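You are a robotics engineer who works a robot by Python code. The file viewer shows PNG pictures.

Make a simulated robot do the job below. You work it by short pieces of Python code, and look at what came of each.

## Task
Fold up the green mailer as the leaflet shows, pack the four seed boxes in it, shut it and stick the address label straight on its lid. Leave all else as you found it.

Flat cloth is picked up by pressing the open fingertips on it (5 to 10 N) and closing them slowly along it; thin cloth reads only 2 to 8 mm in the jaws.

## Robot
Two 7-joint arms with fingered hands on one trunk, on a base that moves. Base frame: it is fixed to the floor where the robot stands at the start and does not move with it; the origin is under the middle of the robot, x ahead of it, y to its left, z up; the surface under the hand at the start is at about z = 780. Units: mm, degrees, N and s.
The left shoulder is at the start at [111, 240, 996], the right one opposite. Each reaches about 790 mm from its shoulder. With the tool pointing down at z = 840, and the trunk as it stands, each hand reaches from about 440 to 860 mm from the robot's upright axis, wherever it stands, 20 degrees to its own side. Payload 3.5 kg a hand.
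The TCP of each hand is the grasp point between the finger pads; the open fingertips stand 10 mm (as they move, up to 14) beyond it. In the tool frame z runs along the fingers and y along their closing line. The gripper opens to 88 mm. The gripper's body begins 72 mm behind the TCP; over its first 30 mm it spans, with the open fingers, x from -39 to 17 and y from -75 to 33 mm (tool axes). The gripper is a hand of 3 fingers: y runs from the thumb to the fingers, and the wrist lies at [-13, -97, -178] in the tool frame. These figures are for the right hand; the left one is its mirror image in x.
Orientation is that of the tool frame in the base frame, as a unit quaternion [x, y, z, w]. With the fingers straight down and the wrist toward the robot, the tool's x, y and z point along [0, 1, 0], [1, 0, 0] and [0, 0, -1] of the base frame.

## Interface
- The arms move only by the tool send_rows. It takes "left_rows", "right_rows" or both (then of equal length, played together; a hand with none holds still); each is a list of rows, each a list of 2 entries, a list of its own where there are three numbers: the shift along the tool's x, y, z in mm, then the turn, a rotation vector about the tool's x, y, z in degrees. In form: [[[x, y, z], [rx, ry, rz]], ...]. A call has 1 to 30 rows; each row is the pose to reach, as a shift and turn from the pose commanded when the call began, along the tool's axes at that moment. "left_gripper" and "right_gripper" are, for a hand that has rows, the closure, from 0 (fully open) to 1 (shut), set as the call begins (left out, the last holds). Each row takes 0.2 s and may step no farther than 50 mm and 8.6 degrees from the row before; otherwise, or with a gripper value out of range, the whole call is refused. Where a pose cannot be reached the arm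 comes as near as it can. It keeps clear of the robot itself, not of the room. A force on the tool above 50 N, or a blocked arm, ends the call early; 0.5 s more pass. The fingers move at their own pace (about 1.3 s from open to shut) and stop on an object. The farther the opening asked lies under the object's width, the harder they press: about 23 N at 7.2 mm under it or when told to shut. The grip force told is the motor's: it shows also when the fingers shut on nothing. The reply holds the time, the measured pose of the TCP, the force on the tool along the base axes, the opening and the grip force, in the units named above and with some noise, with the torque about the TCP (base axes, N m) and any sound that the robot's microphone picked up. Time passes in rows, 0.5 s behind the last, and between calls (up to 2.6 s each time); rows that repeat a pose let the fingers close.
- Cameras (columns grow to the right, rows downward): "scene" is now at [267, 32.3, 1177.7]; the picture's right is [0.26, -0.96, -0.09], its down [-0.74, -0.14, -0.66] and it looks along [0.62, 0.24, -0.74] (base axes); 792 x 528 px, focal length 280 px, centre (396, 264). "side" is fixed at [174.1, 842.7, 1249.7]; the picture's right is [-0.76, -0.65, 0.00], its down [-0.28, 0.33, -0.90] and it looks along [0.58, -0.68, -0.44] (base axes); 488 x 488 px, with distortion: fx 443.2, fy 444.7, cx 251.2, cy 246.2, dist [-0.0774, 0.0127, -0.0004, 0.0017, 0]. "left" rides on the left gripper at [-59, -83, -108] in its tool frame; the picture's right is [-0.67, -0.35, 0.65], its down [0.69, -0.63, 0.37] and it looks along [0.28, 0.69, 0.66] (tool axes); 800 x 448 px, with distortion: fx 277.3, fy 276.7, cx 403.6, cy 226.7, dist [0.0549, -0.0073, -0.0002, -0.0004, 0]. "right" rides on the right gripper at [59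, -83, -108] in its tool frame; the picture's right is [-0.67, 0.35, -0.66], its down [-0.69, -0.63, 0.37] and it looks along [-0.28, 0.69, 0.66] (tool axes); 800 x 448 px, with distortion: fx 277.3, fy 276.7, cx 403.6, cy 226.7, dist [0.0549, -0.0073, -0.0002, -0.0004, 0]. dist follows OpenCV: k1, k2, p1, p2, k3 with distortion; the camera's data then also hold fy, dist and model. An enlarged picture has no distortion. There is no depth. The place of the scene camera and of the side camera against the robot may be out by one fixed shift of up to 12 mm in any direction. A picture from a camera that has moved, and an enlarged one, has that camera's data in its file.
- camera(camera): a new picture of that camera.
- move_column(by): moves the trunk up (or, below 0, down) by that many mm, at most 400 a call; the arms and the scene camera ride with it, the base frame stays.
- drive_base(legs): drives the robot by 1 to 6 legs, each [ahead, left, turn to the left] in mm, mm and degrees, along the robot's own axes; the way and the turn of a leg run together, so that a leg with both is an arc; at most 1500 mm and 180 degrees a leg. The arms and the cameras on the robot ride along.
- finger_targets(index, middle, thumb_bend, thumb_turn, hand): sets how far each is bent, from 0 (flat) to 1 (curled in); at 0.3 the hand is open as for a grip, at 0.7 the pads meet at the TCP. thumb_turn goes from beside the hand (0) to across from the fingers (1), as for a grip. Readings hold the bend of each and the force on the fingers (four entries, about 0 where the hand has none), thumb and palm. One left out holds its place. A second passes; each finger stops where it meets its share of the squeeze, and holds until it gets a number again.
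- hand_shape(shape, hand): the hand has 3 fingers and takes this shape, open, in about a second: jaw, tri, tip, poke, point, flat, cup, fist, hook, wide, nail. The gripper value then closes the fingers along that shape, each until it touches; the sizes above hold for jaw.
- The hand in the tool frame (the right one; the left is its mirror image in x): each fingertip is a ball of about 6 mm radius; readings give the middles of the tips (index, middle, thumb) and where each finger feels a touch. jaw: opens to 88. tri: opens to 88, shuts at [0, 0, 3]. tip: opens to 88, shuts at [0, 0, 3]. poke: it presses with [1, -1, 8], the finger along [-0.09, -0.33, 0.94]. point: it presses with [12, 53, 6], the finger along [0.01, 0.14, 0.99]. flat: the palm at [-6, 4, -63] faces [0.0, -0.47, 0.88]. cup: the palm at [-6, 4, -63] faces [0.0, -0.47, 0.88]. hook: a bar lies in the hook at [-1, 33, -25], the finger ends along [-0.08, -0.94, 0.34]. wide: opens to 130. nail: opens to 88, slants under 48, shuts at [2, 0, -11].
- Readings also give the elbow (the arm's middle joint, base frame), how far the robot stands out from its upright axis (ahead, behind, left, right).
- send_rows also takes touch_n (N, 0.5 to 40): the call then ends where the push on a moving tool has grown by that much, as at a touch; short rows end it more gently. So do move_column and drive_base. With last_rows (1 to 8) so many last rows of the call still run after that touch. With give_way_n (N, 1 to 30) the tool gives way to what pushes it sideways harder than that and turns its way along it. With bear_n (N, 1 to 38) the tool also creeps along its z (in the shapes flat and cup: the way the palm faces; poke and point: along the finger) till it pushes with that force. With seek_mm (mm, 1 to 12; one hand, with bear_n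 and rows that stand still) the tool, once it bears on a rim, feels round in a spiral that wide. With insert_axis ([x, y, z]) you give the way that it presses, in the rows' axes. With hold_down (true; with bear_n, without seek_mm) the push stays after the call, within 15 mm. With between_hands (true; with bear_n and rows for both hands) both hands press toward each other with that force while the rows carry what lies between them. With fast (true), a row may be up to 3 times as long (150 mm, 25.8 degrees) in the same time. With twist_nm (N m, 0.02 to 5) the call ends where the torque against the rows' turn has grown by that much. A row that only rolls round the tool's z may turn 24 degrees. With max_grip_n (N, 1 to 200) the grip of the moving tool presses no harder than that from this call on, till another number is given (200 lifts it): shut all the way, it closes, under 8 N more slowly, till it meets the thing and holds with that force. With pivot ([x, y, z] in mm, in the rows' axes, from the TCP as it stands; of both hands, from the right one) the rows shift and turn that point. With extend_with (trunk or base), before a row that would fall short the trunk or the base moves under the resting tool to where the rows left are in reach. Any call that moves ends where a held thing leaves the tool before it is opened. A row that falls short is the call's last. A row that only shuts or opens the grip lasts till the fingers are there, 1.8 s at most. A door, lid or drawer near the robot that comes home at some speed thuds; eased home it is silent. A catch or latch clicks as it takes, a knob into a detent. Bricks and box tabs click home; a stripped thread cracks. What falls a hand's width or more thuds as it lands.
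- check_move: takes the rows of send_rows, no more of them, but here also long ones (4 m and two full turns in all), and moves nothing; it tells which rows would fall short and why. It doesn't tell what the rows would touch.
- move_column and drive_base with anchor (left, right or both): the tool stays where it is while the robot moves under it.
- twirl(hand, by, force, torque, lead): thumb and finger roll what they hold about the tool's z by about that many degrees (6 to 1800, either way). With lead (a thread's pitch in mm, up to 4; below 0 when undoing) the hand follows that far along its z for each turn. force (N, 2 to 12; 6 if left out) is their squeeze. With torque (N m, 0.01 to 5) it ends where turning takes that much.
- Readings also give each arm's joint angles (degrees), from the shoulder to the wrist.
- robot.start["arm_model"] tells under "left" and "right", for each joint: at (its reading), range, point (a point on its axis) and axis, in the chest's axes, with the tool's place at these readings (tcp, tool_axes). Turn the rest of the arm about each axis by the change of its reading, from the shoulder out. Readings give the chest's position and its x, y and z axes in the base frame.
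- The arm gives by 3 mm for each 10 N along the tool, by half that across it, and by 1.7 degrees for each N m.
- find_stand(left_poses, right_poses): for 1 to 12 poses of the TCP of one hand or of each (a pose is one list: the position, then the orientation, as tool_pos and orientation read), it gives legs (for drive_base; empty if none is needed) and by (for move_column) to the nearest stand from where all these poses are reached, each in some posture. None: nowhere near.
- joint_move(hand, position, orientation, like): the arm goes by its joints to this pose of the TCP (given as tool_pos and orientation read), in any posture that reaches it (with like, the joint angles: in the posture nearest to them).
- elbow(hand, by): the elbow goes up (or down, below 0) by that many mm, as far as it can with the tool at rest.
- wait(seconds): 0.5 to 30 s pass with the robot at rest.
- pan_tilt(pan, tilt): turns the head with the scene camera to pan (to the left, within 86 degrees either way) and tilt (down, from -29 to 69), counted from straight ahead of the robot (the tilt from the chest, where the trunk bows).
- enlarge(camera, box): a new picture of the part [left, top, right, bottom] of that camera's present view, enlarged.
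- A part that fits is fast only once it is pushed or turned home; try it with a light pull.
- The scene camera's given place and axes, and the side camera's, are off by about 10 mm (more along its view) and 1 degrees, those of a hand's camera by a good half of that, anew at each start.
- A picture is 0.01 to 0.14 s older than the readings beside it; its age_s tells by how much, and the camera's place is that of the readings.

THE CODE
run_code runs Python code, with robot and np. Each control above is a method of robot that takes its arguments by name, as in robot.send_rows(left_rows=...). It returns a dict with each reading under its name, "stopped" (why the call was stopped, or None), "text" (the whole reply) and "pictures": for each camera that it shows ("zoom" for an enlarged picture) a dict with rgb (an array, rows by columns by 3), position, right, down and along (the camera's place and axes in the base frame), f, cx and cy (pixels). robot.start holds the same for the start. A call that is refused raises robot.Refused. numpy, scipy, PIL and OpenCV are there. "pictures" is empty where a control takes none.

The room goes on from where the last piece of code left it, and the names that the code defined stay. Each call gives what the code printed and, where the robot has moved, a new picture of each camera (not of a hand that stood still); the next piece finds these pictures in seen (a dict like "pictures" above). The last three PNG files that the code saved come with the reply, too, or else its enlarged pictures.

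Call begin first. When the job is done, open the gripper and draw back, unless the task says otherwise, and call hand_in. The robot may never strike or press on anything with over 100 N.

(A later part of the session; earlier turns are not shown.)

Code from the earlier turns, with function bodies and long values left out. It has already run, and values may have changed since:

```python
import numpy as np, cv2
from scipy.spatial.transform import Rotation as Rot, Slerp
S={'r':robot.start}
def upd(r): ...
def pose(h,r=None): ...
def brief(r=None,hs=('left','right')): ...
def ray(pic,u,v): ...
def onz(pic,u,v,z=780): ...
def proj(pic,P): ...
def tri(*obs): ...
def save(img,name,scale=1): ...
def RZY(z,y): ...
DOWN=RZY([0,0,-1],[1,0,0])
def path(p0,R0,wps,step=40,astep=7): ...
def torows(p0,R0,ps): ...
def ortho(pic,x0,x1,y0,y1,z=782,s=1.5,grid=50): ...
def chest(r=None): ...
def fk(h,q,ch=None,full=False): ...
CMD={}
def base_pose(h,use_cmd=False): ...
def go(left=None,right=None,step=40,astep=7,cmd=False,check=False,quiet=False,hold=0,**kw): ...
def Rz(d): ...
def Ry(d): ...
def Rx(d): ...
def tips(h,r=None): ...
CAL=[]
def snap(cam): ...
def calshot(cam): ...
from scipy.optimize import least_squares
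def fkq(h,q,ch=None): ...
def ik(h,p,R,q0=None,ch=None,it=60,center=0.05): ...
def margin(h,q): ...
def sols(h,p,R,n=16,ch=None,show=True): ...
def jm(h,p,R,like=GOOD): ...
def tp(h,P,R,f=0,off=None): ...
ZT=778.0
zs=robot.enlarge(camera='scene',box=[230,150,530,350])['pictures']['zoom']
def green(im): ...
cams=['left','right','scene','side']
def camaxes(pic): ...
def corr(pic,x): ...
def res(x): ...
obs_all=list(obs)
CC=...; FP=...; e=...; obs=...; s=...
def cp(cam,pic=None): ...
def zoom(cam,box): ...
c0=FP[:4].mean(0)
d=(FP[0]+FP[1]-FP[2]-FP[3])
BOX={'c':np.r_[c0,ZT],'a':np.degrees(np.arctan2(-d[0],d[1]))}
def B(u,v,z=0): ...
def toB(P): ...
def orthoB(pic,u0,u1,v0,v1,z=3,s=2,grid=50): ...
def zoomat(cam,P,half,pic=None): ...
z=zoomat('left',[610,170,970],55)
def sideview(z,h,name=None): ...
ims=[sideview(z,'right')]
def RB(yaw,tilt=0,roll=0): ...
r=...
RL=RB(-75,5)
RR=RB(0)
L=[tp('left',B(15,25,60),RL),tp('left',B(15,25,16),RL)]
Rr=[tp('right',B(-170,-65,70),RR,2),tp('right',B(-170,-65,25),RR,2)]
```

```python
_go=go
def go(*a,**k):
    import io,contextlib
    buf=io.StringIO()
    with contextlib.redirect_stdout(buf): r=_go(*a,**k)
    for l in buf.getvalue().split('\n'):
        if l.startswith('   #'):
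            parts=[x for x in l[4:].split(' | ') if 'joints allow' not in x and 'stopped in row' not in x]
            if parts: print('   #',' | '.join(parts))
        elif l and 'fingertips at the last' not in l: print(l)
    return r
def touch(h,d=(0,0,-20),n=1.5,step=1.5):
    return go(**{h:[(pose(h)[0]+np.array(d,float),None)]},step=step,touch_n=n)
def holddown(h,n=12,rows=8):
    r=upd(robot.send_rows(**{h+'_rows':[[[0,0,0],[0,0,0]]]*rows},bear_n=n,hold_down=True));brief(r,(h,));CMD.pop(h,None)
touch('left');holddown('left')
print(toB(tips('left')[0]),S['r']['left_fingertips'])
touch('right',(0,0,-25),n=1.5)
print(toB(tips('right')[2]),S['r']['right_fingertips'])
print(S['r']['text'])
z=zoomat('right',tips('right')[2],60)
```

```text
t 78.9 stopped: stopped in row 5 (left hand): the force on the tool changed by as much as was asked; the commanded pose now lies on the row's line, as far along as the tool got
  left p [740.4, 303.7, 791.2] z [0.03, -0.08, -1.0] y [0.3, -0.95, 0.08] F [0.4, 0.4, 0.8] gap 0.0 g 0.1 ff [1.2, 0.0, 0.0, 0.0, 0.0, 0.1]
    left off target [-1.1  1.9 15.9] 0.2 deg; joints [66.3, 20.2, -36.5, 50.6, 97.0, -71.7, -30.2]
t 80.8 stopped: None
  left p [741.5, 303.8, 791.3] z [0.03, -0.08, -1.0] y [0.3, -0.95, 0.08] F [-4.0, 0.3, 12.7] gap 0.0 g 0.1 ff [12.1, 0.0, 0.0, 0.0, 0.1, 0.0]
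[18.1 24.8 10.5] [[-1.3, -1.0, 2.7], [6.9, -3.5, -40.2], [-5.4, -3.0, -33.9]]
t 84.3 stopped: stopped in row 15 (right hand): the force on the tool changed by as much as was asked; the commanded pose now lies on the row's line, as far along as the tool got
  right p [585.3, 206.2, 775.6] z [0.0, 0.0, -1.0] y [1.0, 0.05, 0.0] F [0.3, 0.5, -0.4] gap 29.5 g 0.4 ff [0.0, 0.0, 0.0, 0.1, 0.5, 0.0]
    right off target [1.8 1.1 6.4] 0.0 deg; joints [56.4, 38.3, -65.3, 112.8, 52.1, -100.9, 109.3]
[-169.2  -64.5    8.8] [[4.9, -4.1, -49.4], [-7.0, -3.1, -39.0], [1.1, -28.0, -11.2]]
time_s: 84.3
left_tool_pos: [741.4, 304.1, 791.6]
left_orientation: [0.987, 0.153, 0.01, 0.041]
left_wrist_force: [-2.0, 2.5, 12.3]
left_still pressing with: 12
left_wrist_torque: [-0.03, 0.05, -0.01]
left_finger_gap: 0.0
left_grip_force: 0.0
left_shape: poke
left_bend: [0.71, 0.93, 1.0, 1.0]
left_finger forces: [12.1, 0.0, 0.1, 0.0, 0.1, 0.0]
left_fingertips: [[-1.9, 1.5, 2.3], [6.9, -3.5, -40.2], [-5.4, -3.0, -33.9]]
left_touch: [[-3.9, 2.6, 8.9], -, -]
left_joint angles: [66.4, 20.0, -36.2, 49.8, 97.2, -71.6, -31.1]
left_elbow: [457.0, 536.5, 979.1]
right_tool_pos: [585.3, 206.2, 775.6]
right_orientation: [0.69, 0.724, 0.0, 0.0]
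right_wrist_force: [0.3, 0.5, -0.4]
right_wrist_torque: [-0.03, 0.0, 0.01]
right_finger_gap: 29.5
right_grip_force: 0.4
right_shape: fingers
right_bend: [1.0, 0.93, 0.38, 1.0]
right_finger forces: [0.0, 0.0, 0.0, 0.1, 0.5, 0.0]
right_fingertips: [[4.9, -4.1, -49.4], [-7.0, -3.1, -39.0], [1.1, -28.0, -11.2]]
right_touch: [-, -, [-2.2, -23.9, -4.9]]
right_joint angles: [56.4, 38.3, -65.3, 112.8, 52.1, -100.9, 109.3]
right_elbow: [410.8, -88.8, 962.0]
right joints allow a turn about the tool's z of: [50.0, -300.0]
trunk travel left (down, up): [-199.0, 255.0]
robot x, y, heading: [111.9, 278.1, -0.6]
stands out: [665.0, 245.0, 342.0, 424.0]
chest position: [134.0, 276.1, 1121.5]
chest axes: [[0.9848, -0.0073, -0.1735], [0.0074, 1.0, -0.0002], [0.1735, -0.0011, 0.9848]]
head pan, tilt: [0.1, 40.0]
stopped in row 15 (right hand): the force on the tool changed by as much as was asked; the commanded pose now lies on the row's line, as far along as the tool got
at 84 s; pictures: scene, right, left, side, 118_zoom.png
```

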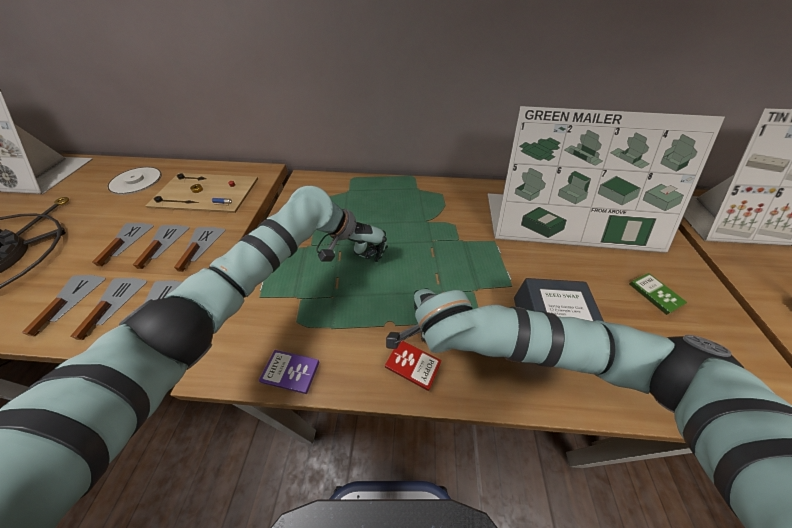

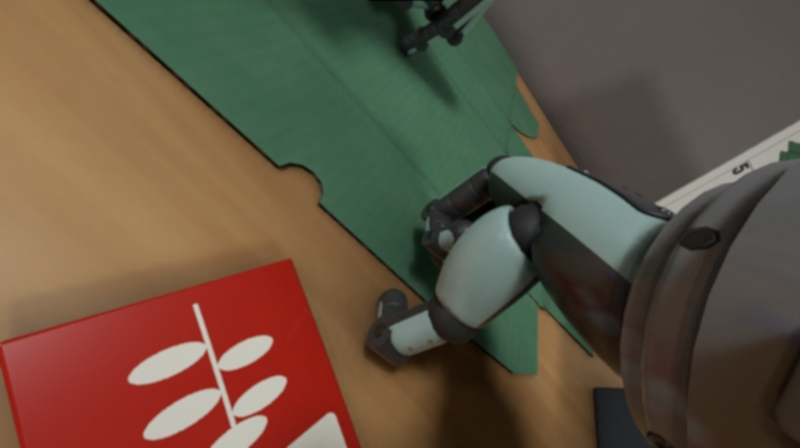

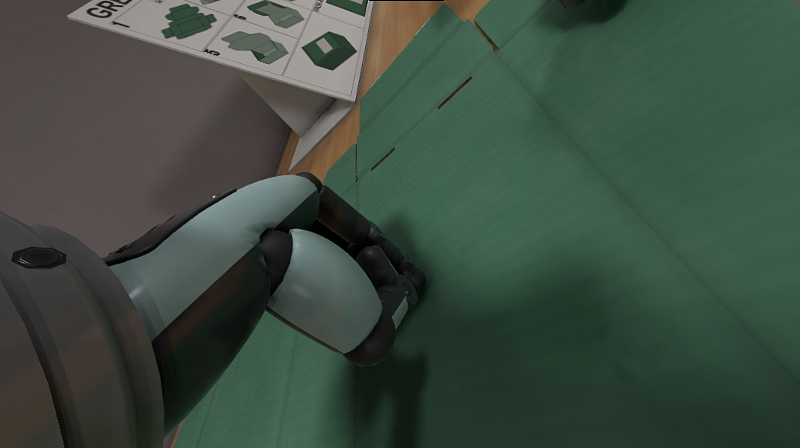

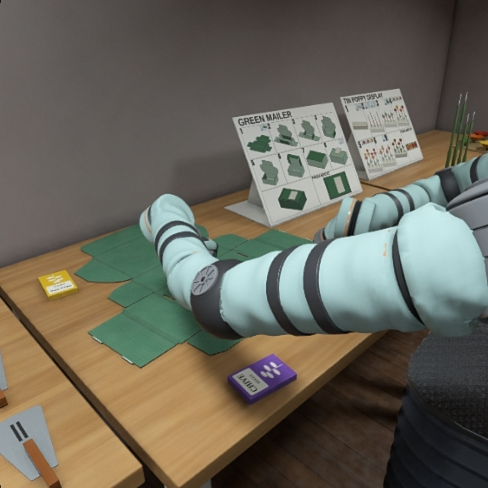

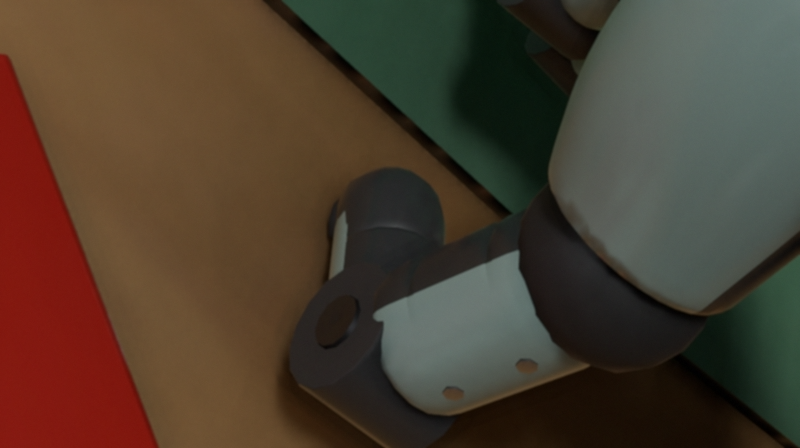

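```python
def slide(h,d,n,bear=2.5,**kw):
    p,R=pose(h);dl=R.inv().apply(d)
    rows=[[(dl*(i+1)/n).tolist(),[0,0,0]] for i in range(n)];rows+=[rows[-1]]*2
    r=upd(robot.send_rows(**{h+'_rows':rows},bear_n=bear,**kw));CMD.pop(h,None);return r
U=lambda: Rz(BOX['a']).apply([1,0,0]); V=lambda: Rz(BOX['a']).apply([0,1,0]); Z=np.array([0,0,1.])
def st(h,f):
    r=S['r'];print(h,'tip',toB(tips(h)[f]),'tcp',toB(pose(h)[0]),'F',Rz(-BOX['a']).apply(r[h+'_wrist_force']),'ff',r[h+'_finger forces'],r.get(h+'_touch'),r['stopped'] and r['stopped'][:60])
for k in (7,3,3,3):
    slide('right',U()*k,4);st('right',2)
z=zoomat('right',tips('right')[2],60)
```

```text
right tip [-165.3  -68.3    9.5] tcp [-136.5  -69.6   -1.8] F [-0.7 -1.1  2.3] ff [0.1, 0.0, 0.1, 0.0, 1.7, 0.1] [None, None, [-2.5, -24.5, -4.6]] None
right tip [-160.1  -67.     9.9] tcp [-131.7  -66.7   -1.4] F [-0.9  0.1  3.4] ff [0.0, 0.1, 0.0, 0.0, 2.9, 0.0] [None, None, [-3.3, -24.3, -4.3]] None
right tip [-158.3  -67.4   10.5] tcp [-129.7  -67.9   -1.1] F [-0.8  1.2  2.1] ff [0.0, 0.0, 0.0, 0.1, 3.1, 0.0] [None, None, [-2.0, -25.2, -4.1]] None
right tip [-157.3  -66.9    8.8] tcp [-128.7  -67.5   -2.8] F [-2.4 -0.3  3.2] ff [0.0, 0.1, 0.0, 0.0, 4.7, 0.0] [None, None, [0.2, -25.5, -5.6]] None
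at 90 s; pictures: scene, right, side, 125_zoom.png
```

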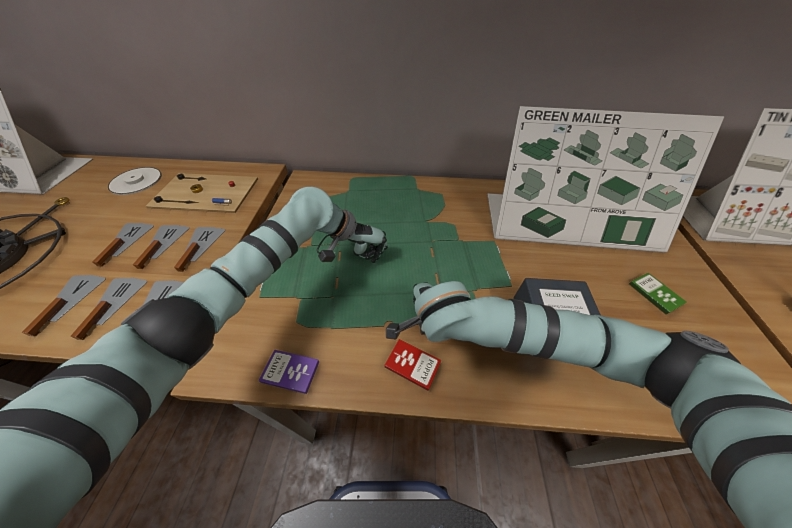

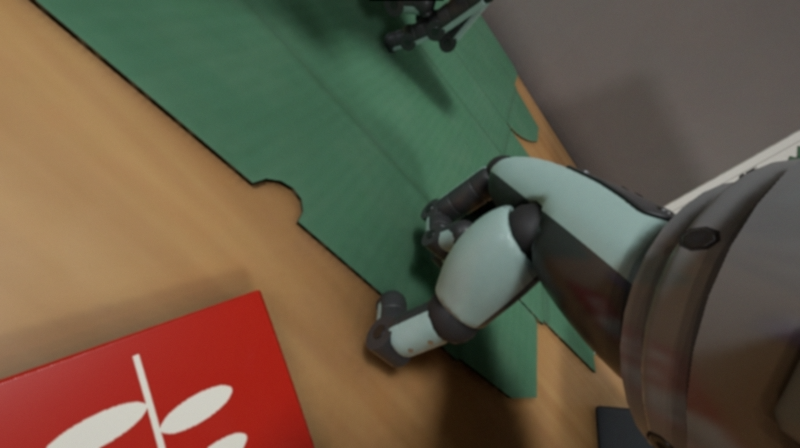

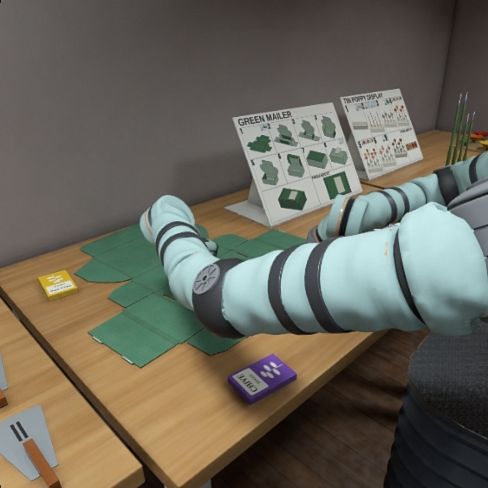

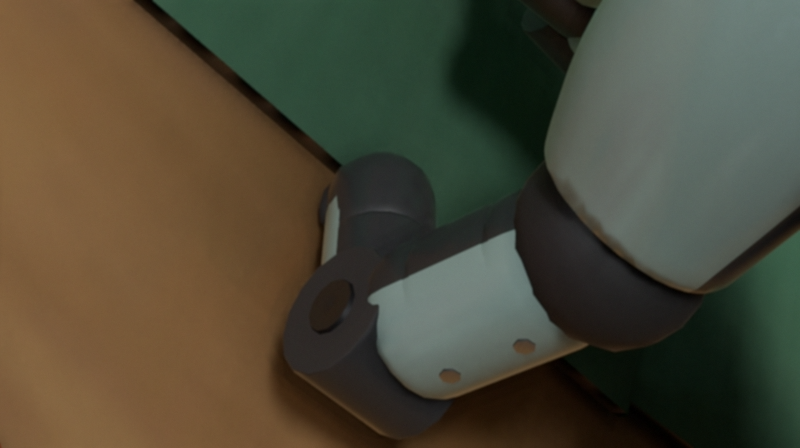

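```python
slide('right',U()*2,3);st('right',2)
p0,R0=pose('right');e0=np.array([-153,0,1.5]);hg=np.array([-76.5,0,1.5])
def arcp(a,inw=2.0):
    r=76.5-inw;e=hg+np.array([-r*np.cos(np.radians(a)),0,r*np.sin(np.radians(a))]);return p0+Rz(BOX['a']).apply(e-e0)
go(right=[(arcp(a),None) for a in (1,3,5,7,9,12)],hold=2,quiet=True);st('right',2)
z=zoomat('right',tips('right')[2],100)
```

```text
right tip [-156.4  -67.1   10.3] tcp [-126.6  -68.1   -0.8] F [-5.  -0.2  1.8] ff [0.1, 0.1, 0.0, 0.0, 5.4, 0.0] [None, None, [-0.1, -26.5, -5.1]] None
right tip [-148.6  -66.    23.7] tcp [-119.2  -66.9   12.9] F [ 0.1 -0.6  0.5] ff [0.1, 0.0, 0.0, 0.0, 0.1, 0.0] None None
at 94 s; pictures: scene, right, side, 130_zoom.png
```

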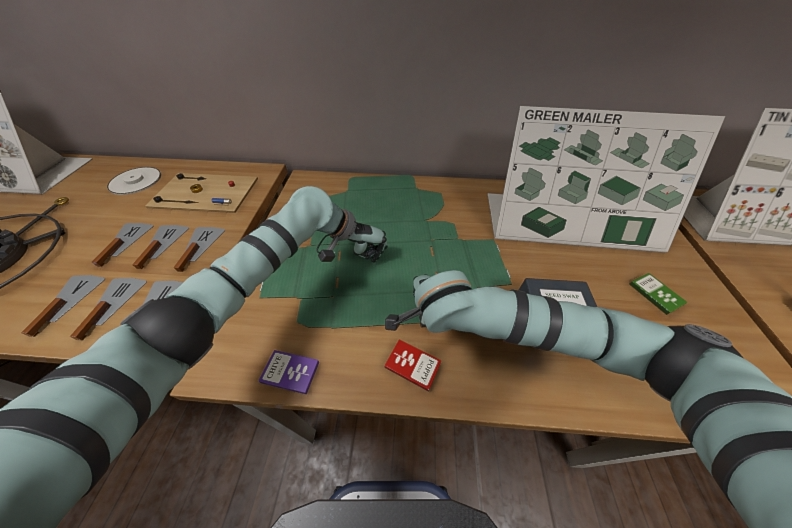

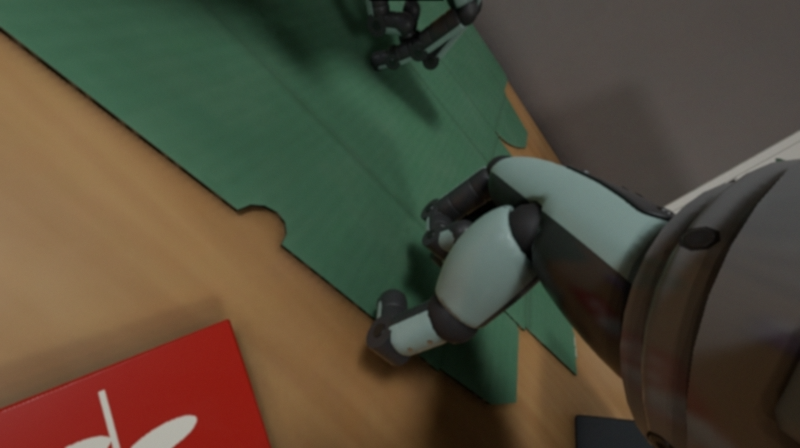

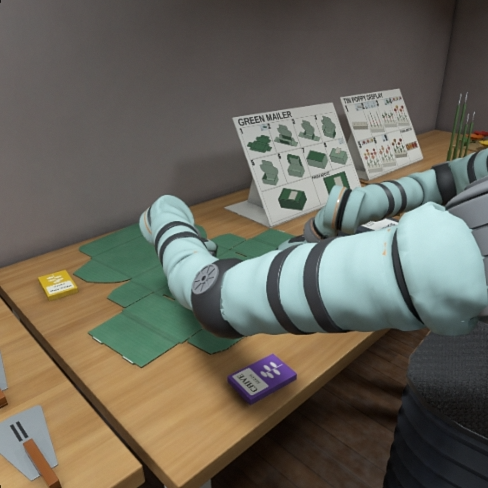

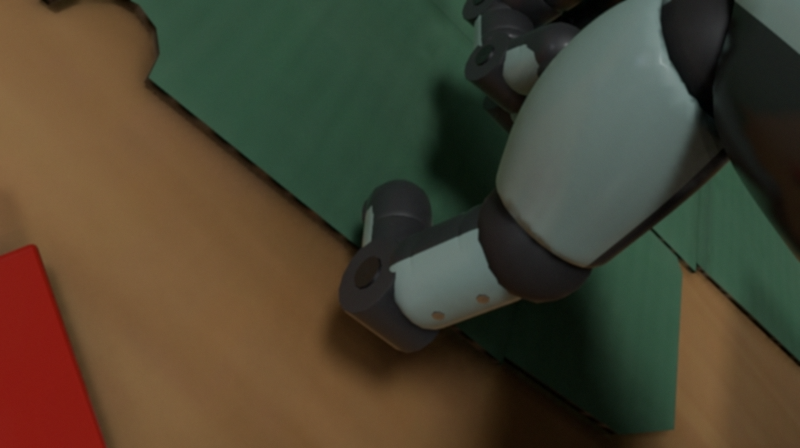

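```python
def rel(h,d,n=1,hold=2,**kw):
    """shift (box frame) from the commanded pose"""
    p,R=pose(h);dl=R.inv().apply(Rz(BOX['a']).apply(d))
    rows=[[(dl*(i+1)/n).tolist(),[0,0,0]] for i in range(n)];rows+=[rows[-1]]*hold
    r=upd(robot.send_rows(**{h+'_rows':rows},**kw));CMD.pop(h,None);return r
go(right=[tp('right',B(-165,-65,24),RR,2),tp('right',B(-165,-65,15),RR,2)],quiet=True)
touch('right',(0,0,-12),n=1.5);st('right',2)
slide('right',U()*7,5);st('right',2)
for i in range(6):
    slide('right',U()*2,2);st('right',2)
    if Rz(-BOX['a']).apply(S['r']['right_wrist_force'])[0]<-5.5: break
for i in range(7):
    rel('right',[0,0,1]);st('right',2)
z=zoomat('right',tips('right')[2],60)
```

```text
t 97.3 stopped: stopped in row 7 (right hand): the force on the tool changed by as much as was asked; the commanded pose now lies on the row's line, as far along as the tool got
  right p [588.3, 206.6, 775.3] z [0.0, 0.0, -1.0] y [1.0, 0.05, 0.0] F [0.3, -0.8, 0.7] gap 29.8 g 0.3 ff [0.0, 0.1, 0.0, 0.0, 0.5, 0.0]
    right off target [-3.4  1.4  4.1] 0.1 deg; joints [56.3, 37.7, -64.4, 111.6, 52.0, -100.5, 108.1]
right tip [-165.5  -65.9    7.6] tcp [-138.2  -65.3   -2.7] F [ 0.3 -0.8  0.7] ff [0.0, 0.1, 0.0, 0.0, 0.5, 0.0] [None, None, [-2.8, -24.8, -3.7]] stopped in row 7 (right hand): the force on the tool changed
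right tip [-158.9  -64.3    8.2] tcp [-129.7  -65.1   -2.7] F [ 0.5 -0.   1.2] ff [0.0, 0.0, 0.0, 0.0, 1.1, 0.1] [None, None, [-1.6, -24.9, -4.1]] None
right tip [-157.3  -65.2    8.6] tcp [-128.1  -66.1   -2.3] F [ 0.4 -0.4  1.3] ff [0.0, 0.0, 0.1, 0.0, 0.6, 0.0] [None, None, [-2.0, -24.6, -3.7]] None
right tip [-155.   -64.5   10.2] tcp [-126.   -64.4   -1. ] F [-1.3  1.1  0.6] ff [0.0, 0.0, 0.0, 0.0, 1.5, 0.0] [None, None, [-1.4, -24.3, -6.3]] None
right tip [-152.5  -63.5    9.2] tcp [-124.3  -64.5   -2.1] F [-4.3 -0.9  2. ] ff [0.1, 0.1, 0.0, 0.1, 4.0, 0.1] [None, None, [0.6, -26.1, -5.7]] None
right tip [-153.9  -64.7   11.1] tcp [-123.6  -65.5   -0.5] F [-5.4 -0.8  2.7] ff [0.1, 0.0, 0.0, 0.0, 6.2, 0.1] [None, None, [0.4, -27.6, -5.0]] None
right tip [-153.9  -64.3   10.3] tcp [-123.2  -64.9   -0.8] F [-6.8 -0.5  3.6] ff [0.0, 0.0, 0.0, 0.0, 8.2, 0.0] [None, None, [-1.2, -27.5, -5.1]] None
right tip [-152.7  -63.4   10.8] tcp [-121.7  -64.8    0.5] F [-6.2 -0.4  2.4] ff [0.1, 0.0, 0.0, 0.0, 8.1, 0.0] [None, None, [-0.7, -27.5, -4.6]] None
right tip [-152.4  -64.5   10.8] tcp [-121.4  -65.9    0.5] F [-5.1 -0.6 -0.9] ff [0.0, 0.1, 0.0, 0.1, 5.4, 0.0] [None, None, [-2.3, -27.9, -2.3]] None
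right tip [-151.5  -64.9   12.6] tcp [-120.4  -66.3    2.3] F [-5.1  0.  -0.8] ff [0.1, 0.1, 0.0, 0.1, 5.5, 0.0] [None, None, [-1.7, -28.0, -3.0]] None
right tip [-151.2  -66.3   13.3] tcp [-120.3  -65.8    2.8] F [-5.8 -1.  -0.9] ff [0.0, 0.0, 0.0, 0.0, 6.1, 0.0] [None, None, [-1.6, -28.6, -2.7]] None
right tip [-151.3  -65.4   13.7] tcp [-120.4  -64.9    3.2] F [-5.2 -2.  -1.1] ff [0.1, 0.1, 0.0, 0.1, 6.1, 0.0] [None, None, [-2.0, -27.6, -3.1]] None
right tip [-150.1  -66.9   13.3] tcp [-119.2  -66.3    2.7] F [-5.8 -1.8 -0.5] ff [0.0, 0.0, 0.0, 0.0, 6.0, 0.0] [None, None, [-2.7, -28.0, -2.9]] None
right tip [-150.8  -64.1   13.3] tcp [-120.6  -65.1    3.8] F [-4.8 -1.6 -0.5] ff [0.0, 0.0, 0.0, 0.1, 5.2, 0.1] [None, None, [-1.8, -27.8, -3.0]] None
at 110 s; pictures: scene, right, side, 148_zoom.png
```

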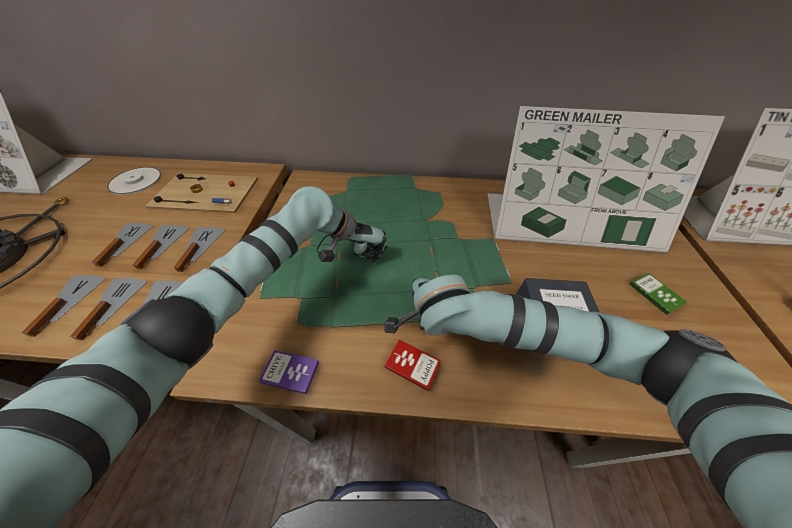

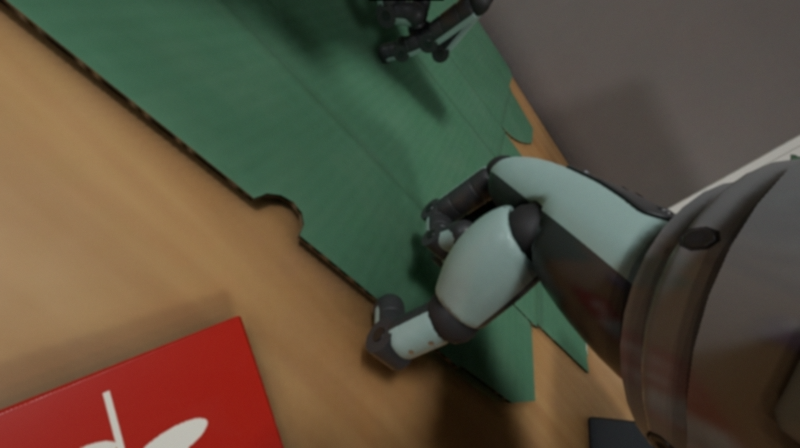

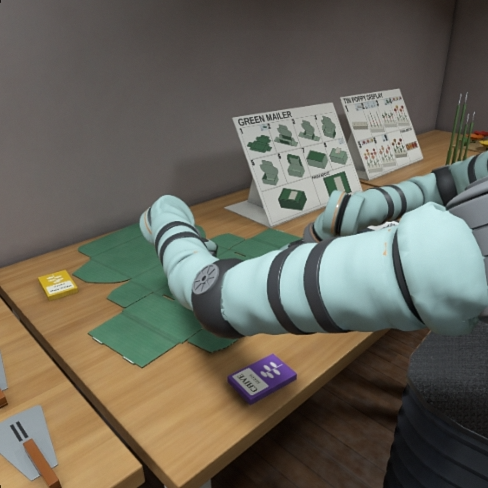

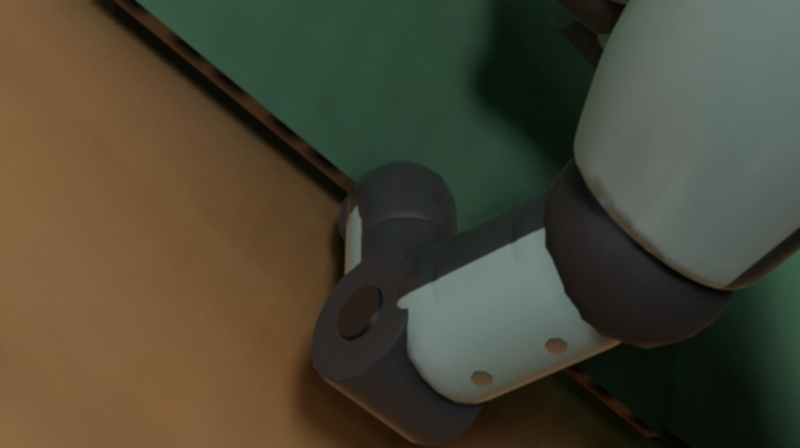

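```python
def rot_about(h,P,axis,deg,n=None,shift=(0,0,0),frac=1.0,hold=2,**kw):
    """turn the tool (from its commanded pose) about a line through P (base frame); frac: share of the turn the hand's orientation makes"""
    p,R=pose(h);axis=np.array(axis,float);n=n or max(1,int(np.ceil(abs(deg)/3)))
    ref=kw.pop('ref',None); ref=p if ref is None else np.array(ref)
    ps=[]
    for i in range(1,n+1):
        Q=Rot.from_rotvec(axis*np.radians(deg*i/n));Qh=Rot.from_rotvec(axis*np.radians(deg*i/n*frac))
        c=P+Q.apply(ref-P)+np.array(shift)*i/n
        ps.append((c+Qh.apply(p-ref),Qh*R))
    ps+=[ps[-1]]*hold
    r=upd(robot.send_rows(**{h+'_rows':torows(p,R,ps)},**kw));CMD.pop(h,None);return r
HF=B(-73,0,3.5)
for k in (6,8,8,8):
    rot_about('right',HF,V(),k,n=4);st('right',2)
z=zoomat('right',tips('right')[2],100)
```

```text
right tip [-146.   -66.    24.5] tcp [-118.3  -65.5   10.3] F [-0.5  0.  -0.2] ff [0.0, 0.0, 0.1, 0.0, 0.0, 0.1] None None
right tip [-143.8  -66.1   34.8] tcp [-118.3  -65.6   17. ] F [ 0.1 -0.1 -0.6] ff [0.0, 0.0, 0.0, 0.1, 0.0, 0.0] None None
right tip [-137.9  -65.9   43.7] tcp [-115.   -65.7   22.6] F [-0.4 -0.2  0. ] ff [0.1, 0.0, 0.0, 0.0, 0.0, 0.0] None None
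right tip [-130.5  -65.4   52.9] tcp [-110.9  -65.    28.7] F [-0.  -0.1 -0.1] ff [0.0, 0.0, 0.0, 0.1, 0.0, 0.0] None None
at 118 s; pictures: scene, right, side, 155_zoom.png
```

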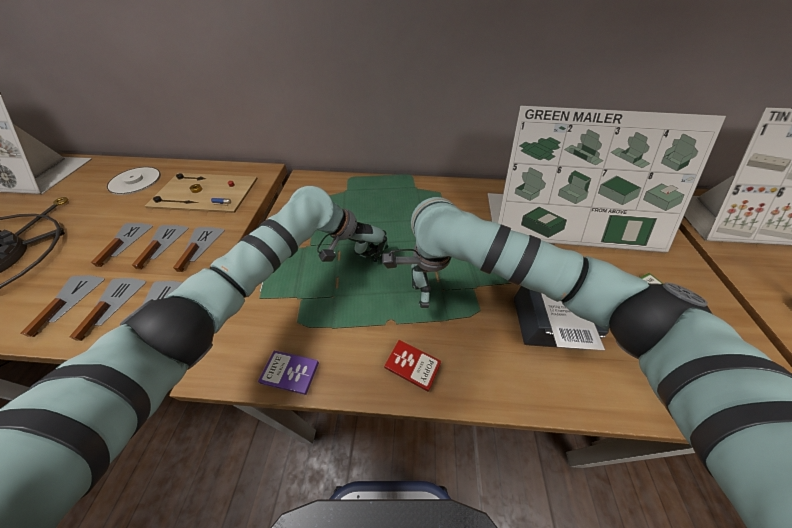

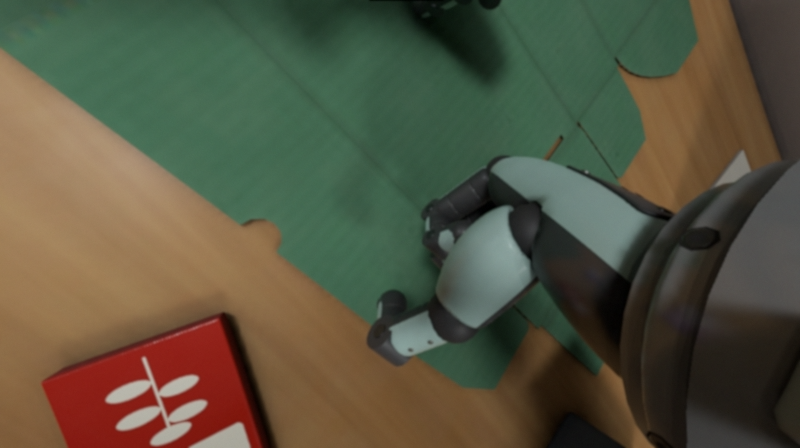

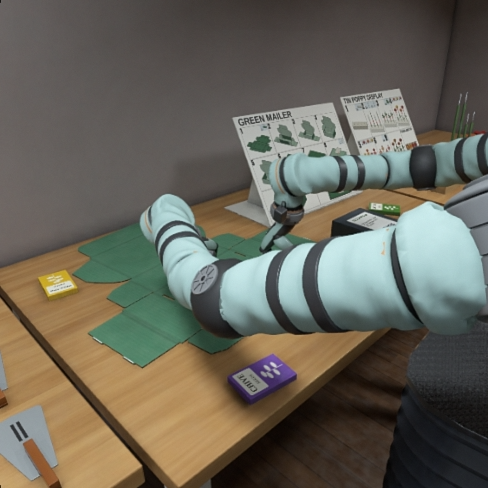

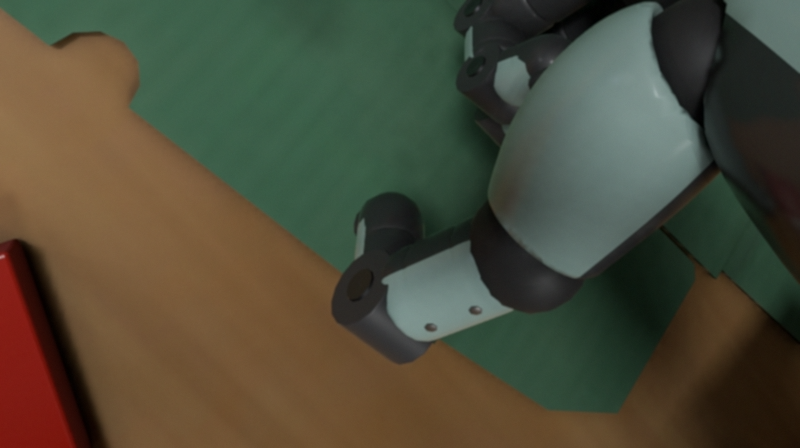

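```python
go(left=[(pose('left')[0]+[0,0,40],None),([640,420,880],Rz(-75)*Ry(-30)*DOWN)],right=[(pose('right')[0]+[0,0,40],None),([610,230,900],DOWN)])
upd(robot.hand_shape(shape='point',hand='right'));upd(robot.wait(seconds=1.5));r=S['r'];print(r['right_fingertips'],r['right_bend'])
def sideview(z,h,y0,y1,z0,z1,s,x=0,grid=10):
    p,R=pose(h);q=dict(z);A=Rot.from_matrix(np.array([[0,0,-1],[0,-1,0],[-1,0,0.]]))*R.inv()
    q['position']=A.apply(z['position']-p)
    for k in ('right','down','along'): q[k]=A.apply(z[k])
    return ortho(q,-z1,-z0,-y1,-y0,-x,s,grid)
z=zoomat('left',tips('right')[0]+[-10,0,15],45)
save(sideview(z,'right',0,80,-60,20,10,11),'o1.png')
```

```text
t 120.3 stopped: None
  left p [637.8, 420.5, 875.3] z [0.13, -0.48, -0.87] y [0.23, -0.84, 0.49] F [-1.1, 0.8, -0.7] gap 0.0 g 0.0 ff [0.1, 0.0, 0.0, 0.0, 0.1, 0.0]
  right p [606.1, 230.5, 900.8] z [0.0, -0.01, -1.0] y [1.0, 0.0, -0.0] F [0.9, -0.1, 1.1] gap 29.9 g 0.1 ff [0.1, 0.0, 0.0, 0.0, 0.1, 0.0]
    left off target [-2.2  0.5 -4.7] 0.5 deg; joints [36.0, 42.7, -15.6, 93.8, 120.6, -72.9, -35.3]
    right off target [-3.9  0.5  0.8] 0.4 deg; joints [75.5, 39.1, -62.5, 114.9, 78.3, -116.3, 121.7]
[[12.1, 53.3, 1.0], [-8.2, -5.5, -47.7], [15.3, 26.2, -23.5]] [0.28, 1.0, 0.98, 0.87]
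at 123 s; pictures: scene, right, left, side, o1.png
```

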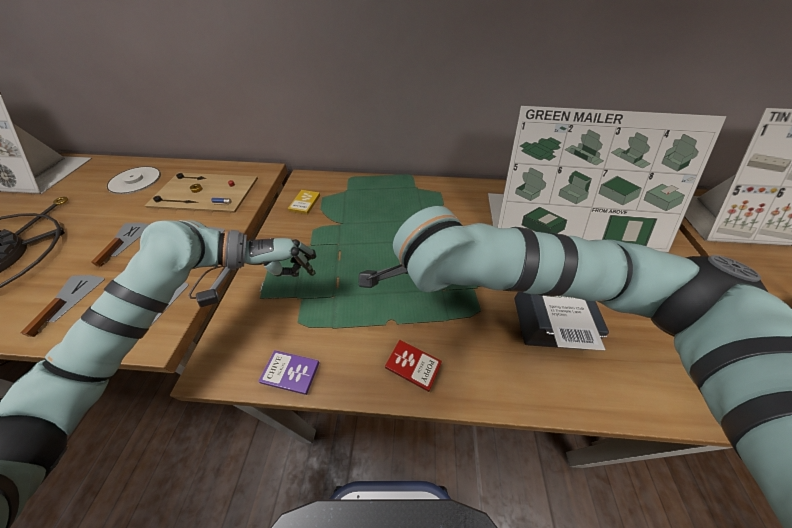

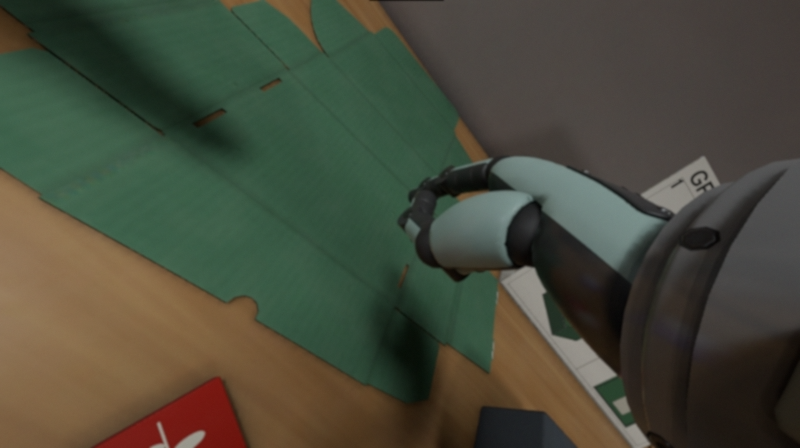

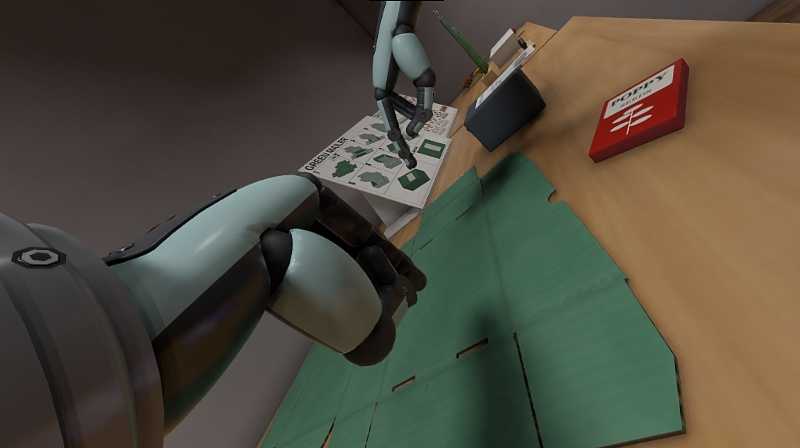

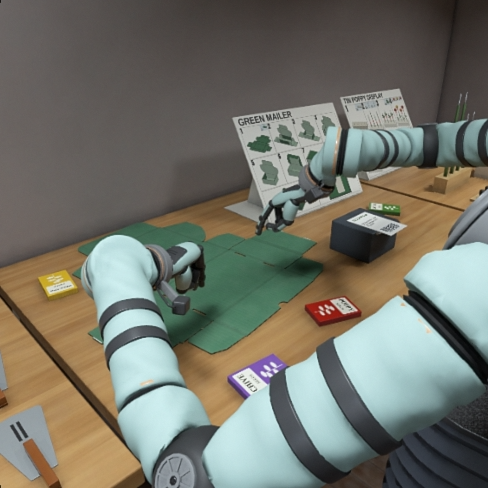

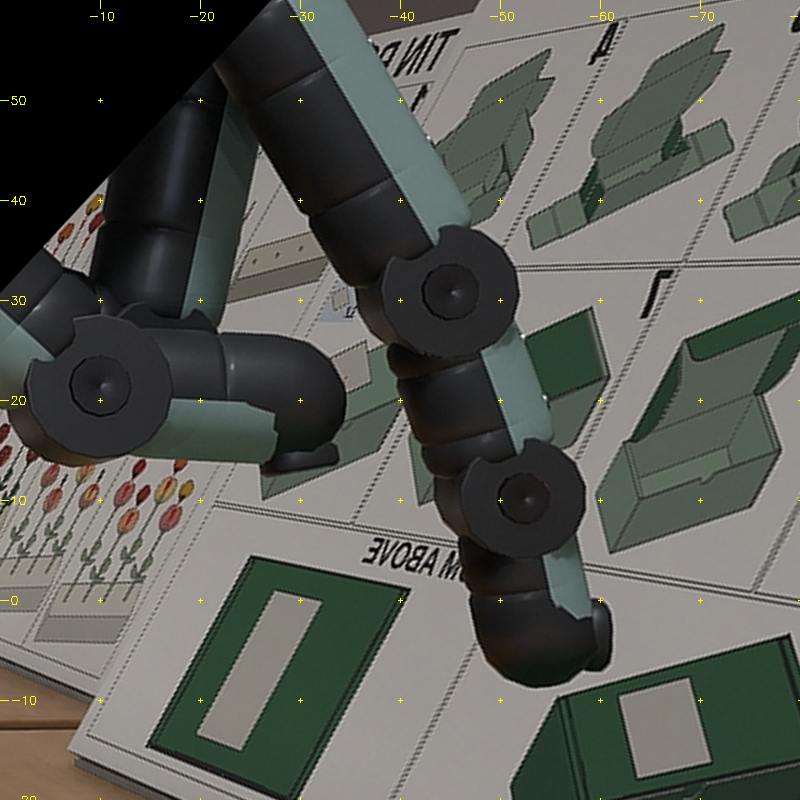

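```python
ZT=779.0;BOX['c'][2]=ZT
ANG=dict(F=0,Bk=0,Lid=0,Tuck=0,DL=0,DR=0,FL=0,FR=0,BL=0,BR=0,SL=0,SR=0,TL=0,TR=0,IL=0,IR=0)
def hinge(T,p,ax,deg):
    R=Rot.from_rotvec(np.array(ax,float)*np.radians(deg)).as_matrix();M=np.eye(4);M[:3,:3]=R;M[:3,3]=np.array(p)-R@np.array(p);return T@M
def frames(A):
    I=np.eye(4);T={'floor':I};hz=1.5
    T['F']=hinge(I,[-76.5,0,hz],[0,1,0],A['F']);T['Bk']=hinge(I,[76.5,0,hz],[0,-1,0],A['Bk'])
    T['Lid']=hinge(T['Bk'],[153,0,hz],[0,-1,0],A['Lid']);T['Tuck']=hinge(T['Lid'],[302,0,hz],[0,-1,0],A['Tuck'])
    for n,s in (('L',1),('R',-1)):
        T['D'+n]=hinge(T['Lid'],[0,110*s,hz],[s,0,0],A['D'+n])
        T['F'+n]=hinge(T['F'],[0,117.5*s,hz],[s,0,0],A['F'+n]);T['B'+n]=hinge(T['Bk'],[0,117.5*s,hz],[s,0,0],A['B'+n])
        T['S'+n]=hinge(I,[0,121*s,hz],[s,0,0],A['S'+n]);T['T'+n]=hinge(T['S'+n],[0,197.5*s,hz],[s,0,0],A['T'+n]);T['I'+n]=hinge(T['T'+n],[0,204*s,hz],[s,0,0],A['I'+n])
    return T
POLY={'floor':[(-76.5,-121),(-76.5,121),(76.5,121),(76.5,-121)],'F':[(-76.5,-117.5),(-153,-117.5),(-153,-11),(-143,0),(-153,11),(-153,117.5),(-76.5,117.5)],'Bk':[(76.5,-117.5),(153,-117.5),(153,117.5),(76.5,117.5)],
'Lid':[(153,-110),(302,-110),(302,110),(153,110)],'Tuck':[(302,-104.5),(355,-104.5),(368,-99),(373,-86),(373,86),(368,99),(355,104.5),(302,104.5)]}
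for n,s in (('L',1),('R',-1)):
    m=lambda L:[(u,v*s) for u,v in L]
    POLY['D'+n]=m([(155,110),(160,131),(175,149),(195,165),(218,177),(272,177),(296,110)])
    POLY['F'+n]=m([(-80,117.5),(-80,190),(-136,190),(-148,165),(-151,117.5)]);POLY['B'+n]=m([(80,117.5),(80,190),(136,190),(148,165),(151,117.5)])
    POLY['S'+n]=m([(-78,121),(-78,197.5),(78,197.5),(78,121)]);POLY['T'+n]=m([(-73.5,197.5),(-73.5,204),(73.5,204),(73.5,197.5)]);POLY['I'+n]=m([(-73.5,204),(-71,279),(71,279),(73.5,204)])
def PP(name,u,v,z=1.5,A=None,box=True):
    p=(frames(A or ANG)[name]@np.array([u,v,z,1.]))[:3];return p if box else B(*p)
def overlay(pic,A=None,names=None,name=None,col=(255,60,255),z=3):
    A={**ANG,**(A or {})};T=frames(A);im=np.ascontiguousarray(pic['rgb']).astype(np.uint8).copy()
    L=[(k,POLY[k]) for k in (names or POLY)]+[('floor',[(a*25,b*112),(a*56,b*112),(a*56,b*116.5),(a*25,b*116.5)]) for a in (1,-1) for b in (1,-1)]
    for k,pl in L:
        P=np.array([B(*(T[k]@np.array([u,v,z,1.]))[:3]) for u,v in pl]);P=np.vstack([P,P[:1]])
        P=np.vstack([np.linspace(P[i],P[i+1],8) for i in range(len(P)-1)])
        if ((P-pic['position'])@pic['along']).min()<20: continue
        uv=proj(pic,P)
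        if np.abs(uv).max()<5000: cv2.polylines(im,[np.round((uv-.5)*8).astype(np.int32)],False,col,1,cv2.LINE_AA,3)
    if name: save(im,name)
    return im
def slots(pic,which=((1,1),(-1,1),(1,-1),(-1,-1)),apply=True,sw=14):
    im=orthoB(pic,-100,100,-150,150,z=3,s=3,grid=0);g=green(im)
    T=np.full((3*45,3*18),1.,np.float32);T[21:114,20:34]=0;T=cv2.GaussianBlur(T,(0,0),2)
    src=[];dst=[]
    for a,b in which:
        v=int((100-a*40.3)*3);u=int((150-b*114.3)*3);W=g[v-67-3*sw:v+68+3*sw,u-27-3*sw:u+27+3*sw]
        m=cv2.matchTemplate(W,T,cv2.TM_CCOEFF_NORMED);k=np.unravel_index(m.argmax(),m.shape)
        d=-(np.array(k)-3*sw)/3;print((a,b),round(float(m.max()),2),d,end='; ')
        if m.max()>0.55: src.append([a*40.3,b*114.3]);dst.append(np.array(src[-1])+d)
    print()
    if len(src)>=2 and apply: setbox(src,dst)
def setbox(src,dst):
    src=np.array(src,float)[:,:2];dst=np.array(dst,float)[:,:2];a=src-src.mean(0);b=dst-dst.mean(0)
    th=np.degrees(np.arctan2((a[:,0]*b[:,1]-a[:,1]*b[:,0]).sum(),(a*b).sum()));t=np.r_[dst.mean(0),0]-Rz(th).apply(np.r_[src.mean(0),0])
    BOX['c']=B(*t);BOX['a']+=th;print('box',BOX['c'],round(BOX['a'],2),'moved',t,round(th,2))
go(right=[([600,120,930],Rz(30)*DOWN)],left=[([640,500,950],Rz(-40)*DOWN)],quiet=True)
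z=zoom('scene',[230,150,530,350]);slots(z);slots(cp('left',snap('left')),apply=False)
overlay(z,name='o1.png')
for tilt in (-8,10,25):
  for yaw in (0,15):
    q,e,pts=ik('right',*tp('right',B(-160,-65,12),RB(yaw,tilt)));print(tilt,yaw,np.round(q),round(e),pts[3],pts[5])
```

```text
(1, 1) 0.97 [0.3 0.3]; (-1, 1) 0.97 [ 0.3 -1. ]; (1, -1) 0.97 [5.  0.7]; (-1, -1) 0.97 [ 5.  -0.7]; 
box [725.9 278.5 779. ] 3.92 moved [ 2.7 -0.2  0. ] 1.15
(1, 1) 0.96 [0. 0.]; (-1, 1) 0.97 [ 0.3 -0.3]; (1, -1) 0.91 [0. 2.]; (-1, -1) 0.97 [0. 1.]; 
-8 0 [  59.   45.  -67.  125.   68. -110.  118.] 0 [ 411.1 -115.1  984.2] [448.9 169.7 989. ]
-8 15 [ 56.  50. -63. 125.  65. -95.  93.] 0 [ 395.3 -140.3  989.6] [461.6 139.3 989. ]
10 0 [  29.   32.  -51.  129.   28. -108.   96.] 0 [294.8 -93.2 866.3] [393.9 165.9 941.1]
10 15 [ 33.  45. -53. 130.  31. -87.  83.] 0 [ 310.  -146.4  910.6] [409.5 121.4 941.1]
25 0 [ 19.  31. -54. 126.  -4. -88.  91.] 0 [241.6 -94.2 848.3] [361.2 163.6 889.7]
25 15 [ 19.  42. -51. 127.   1. -67.  78.] 0 [ 246.6 -144.3  880.2] [378.5 110.8 889.7]
at 125 s; pictures: scene, right, left, side, o1.png
```

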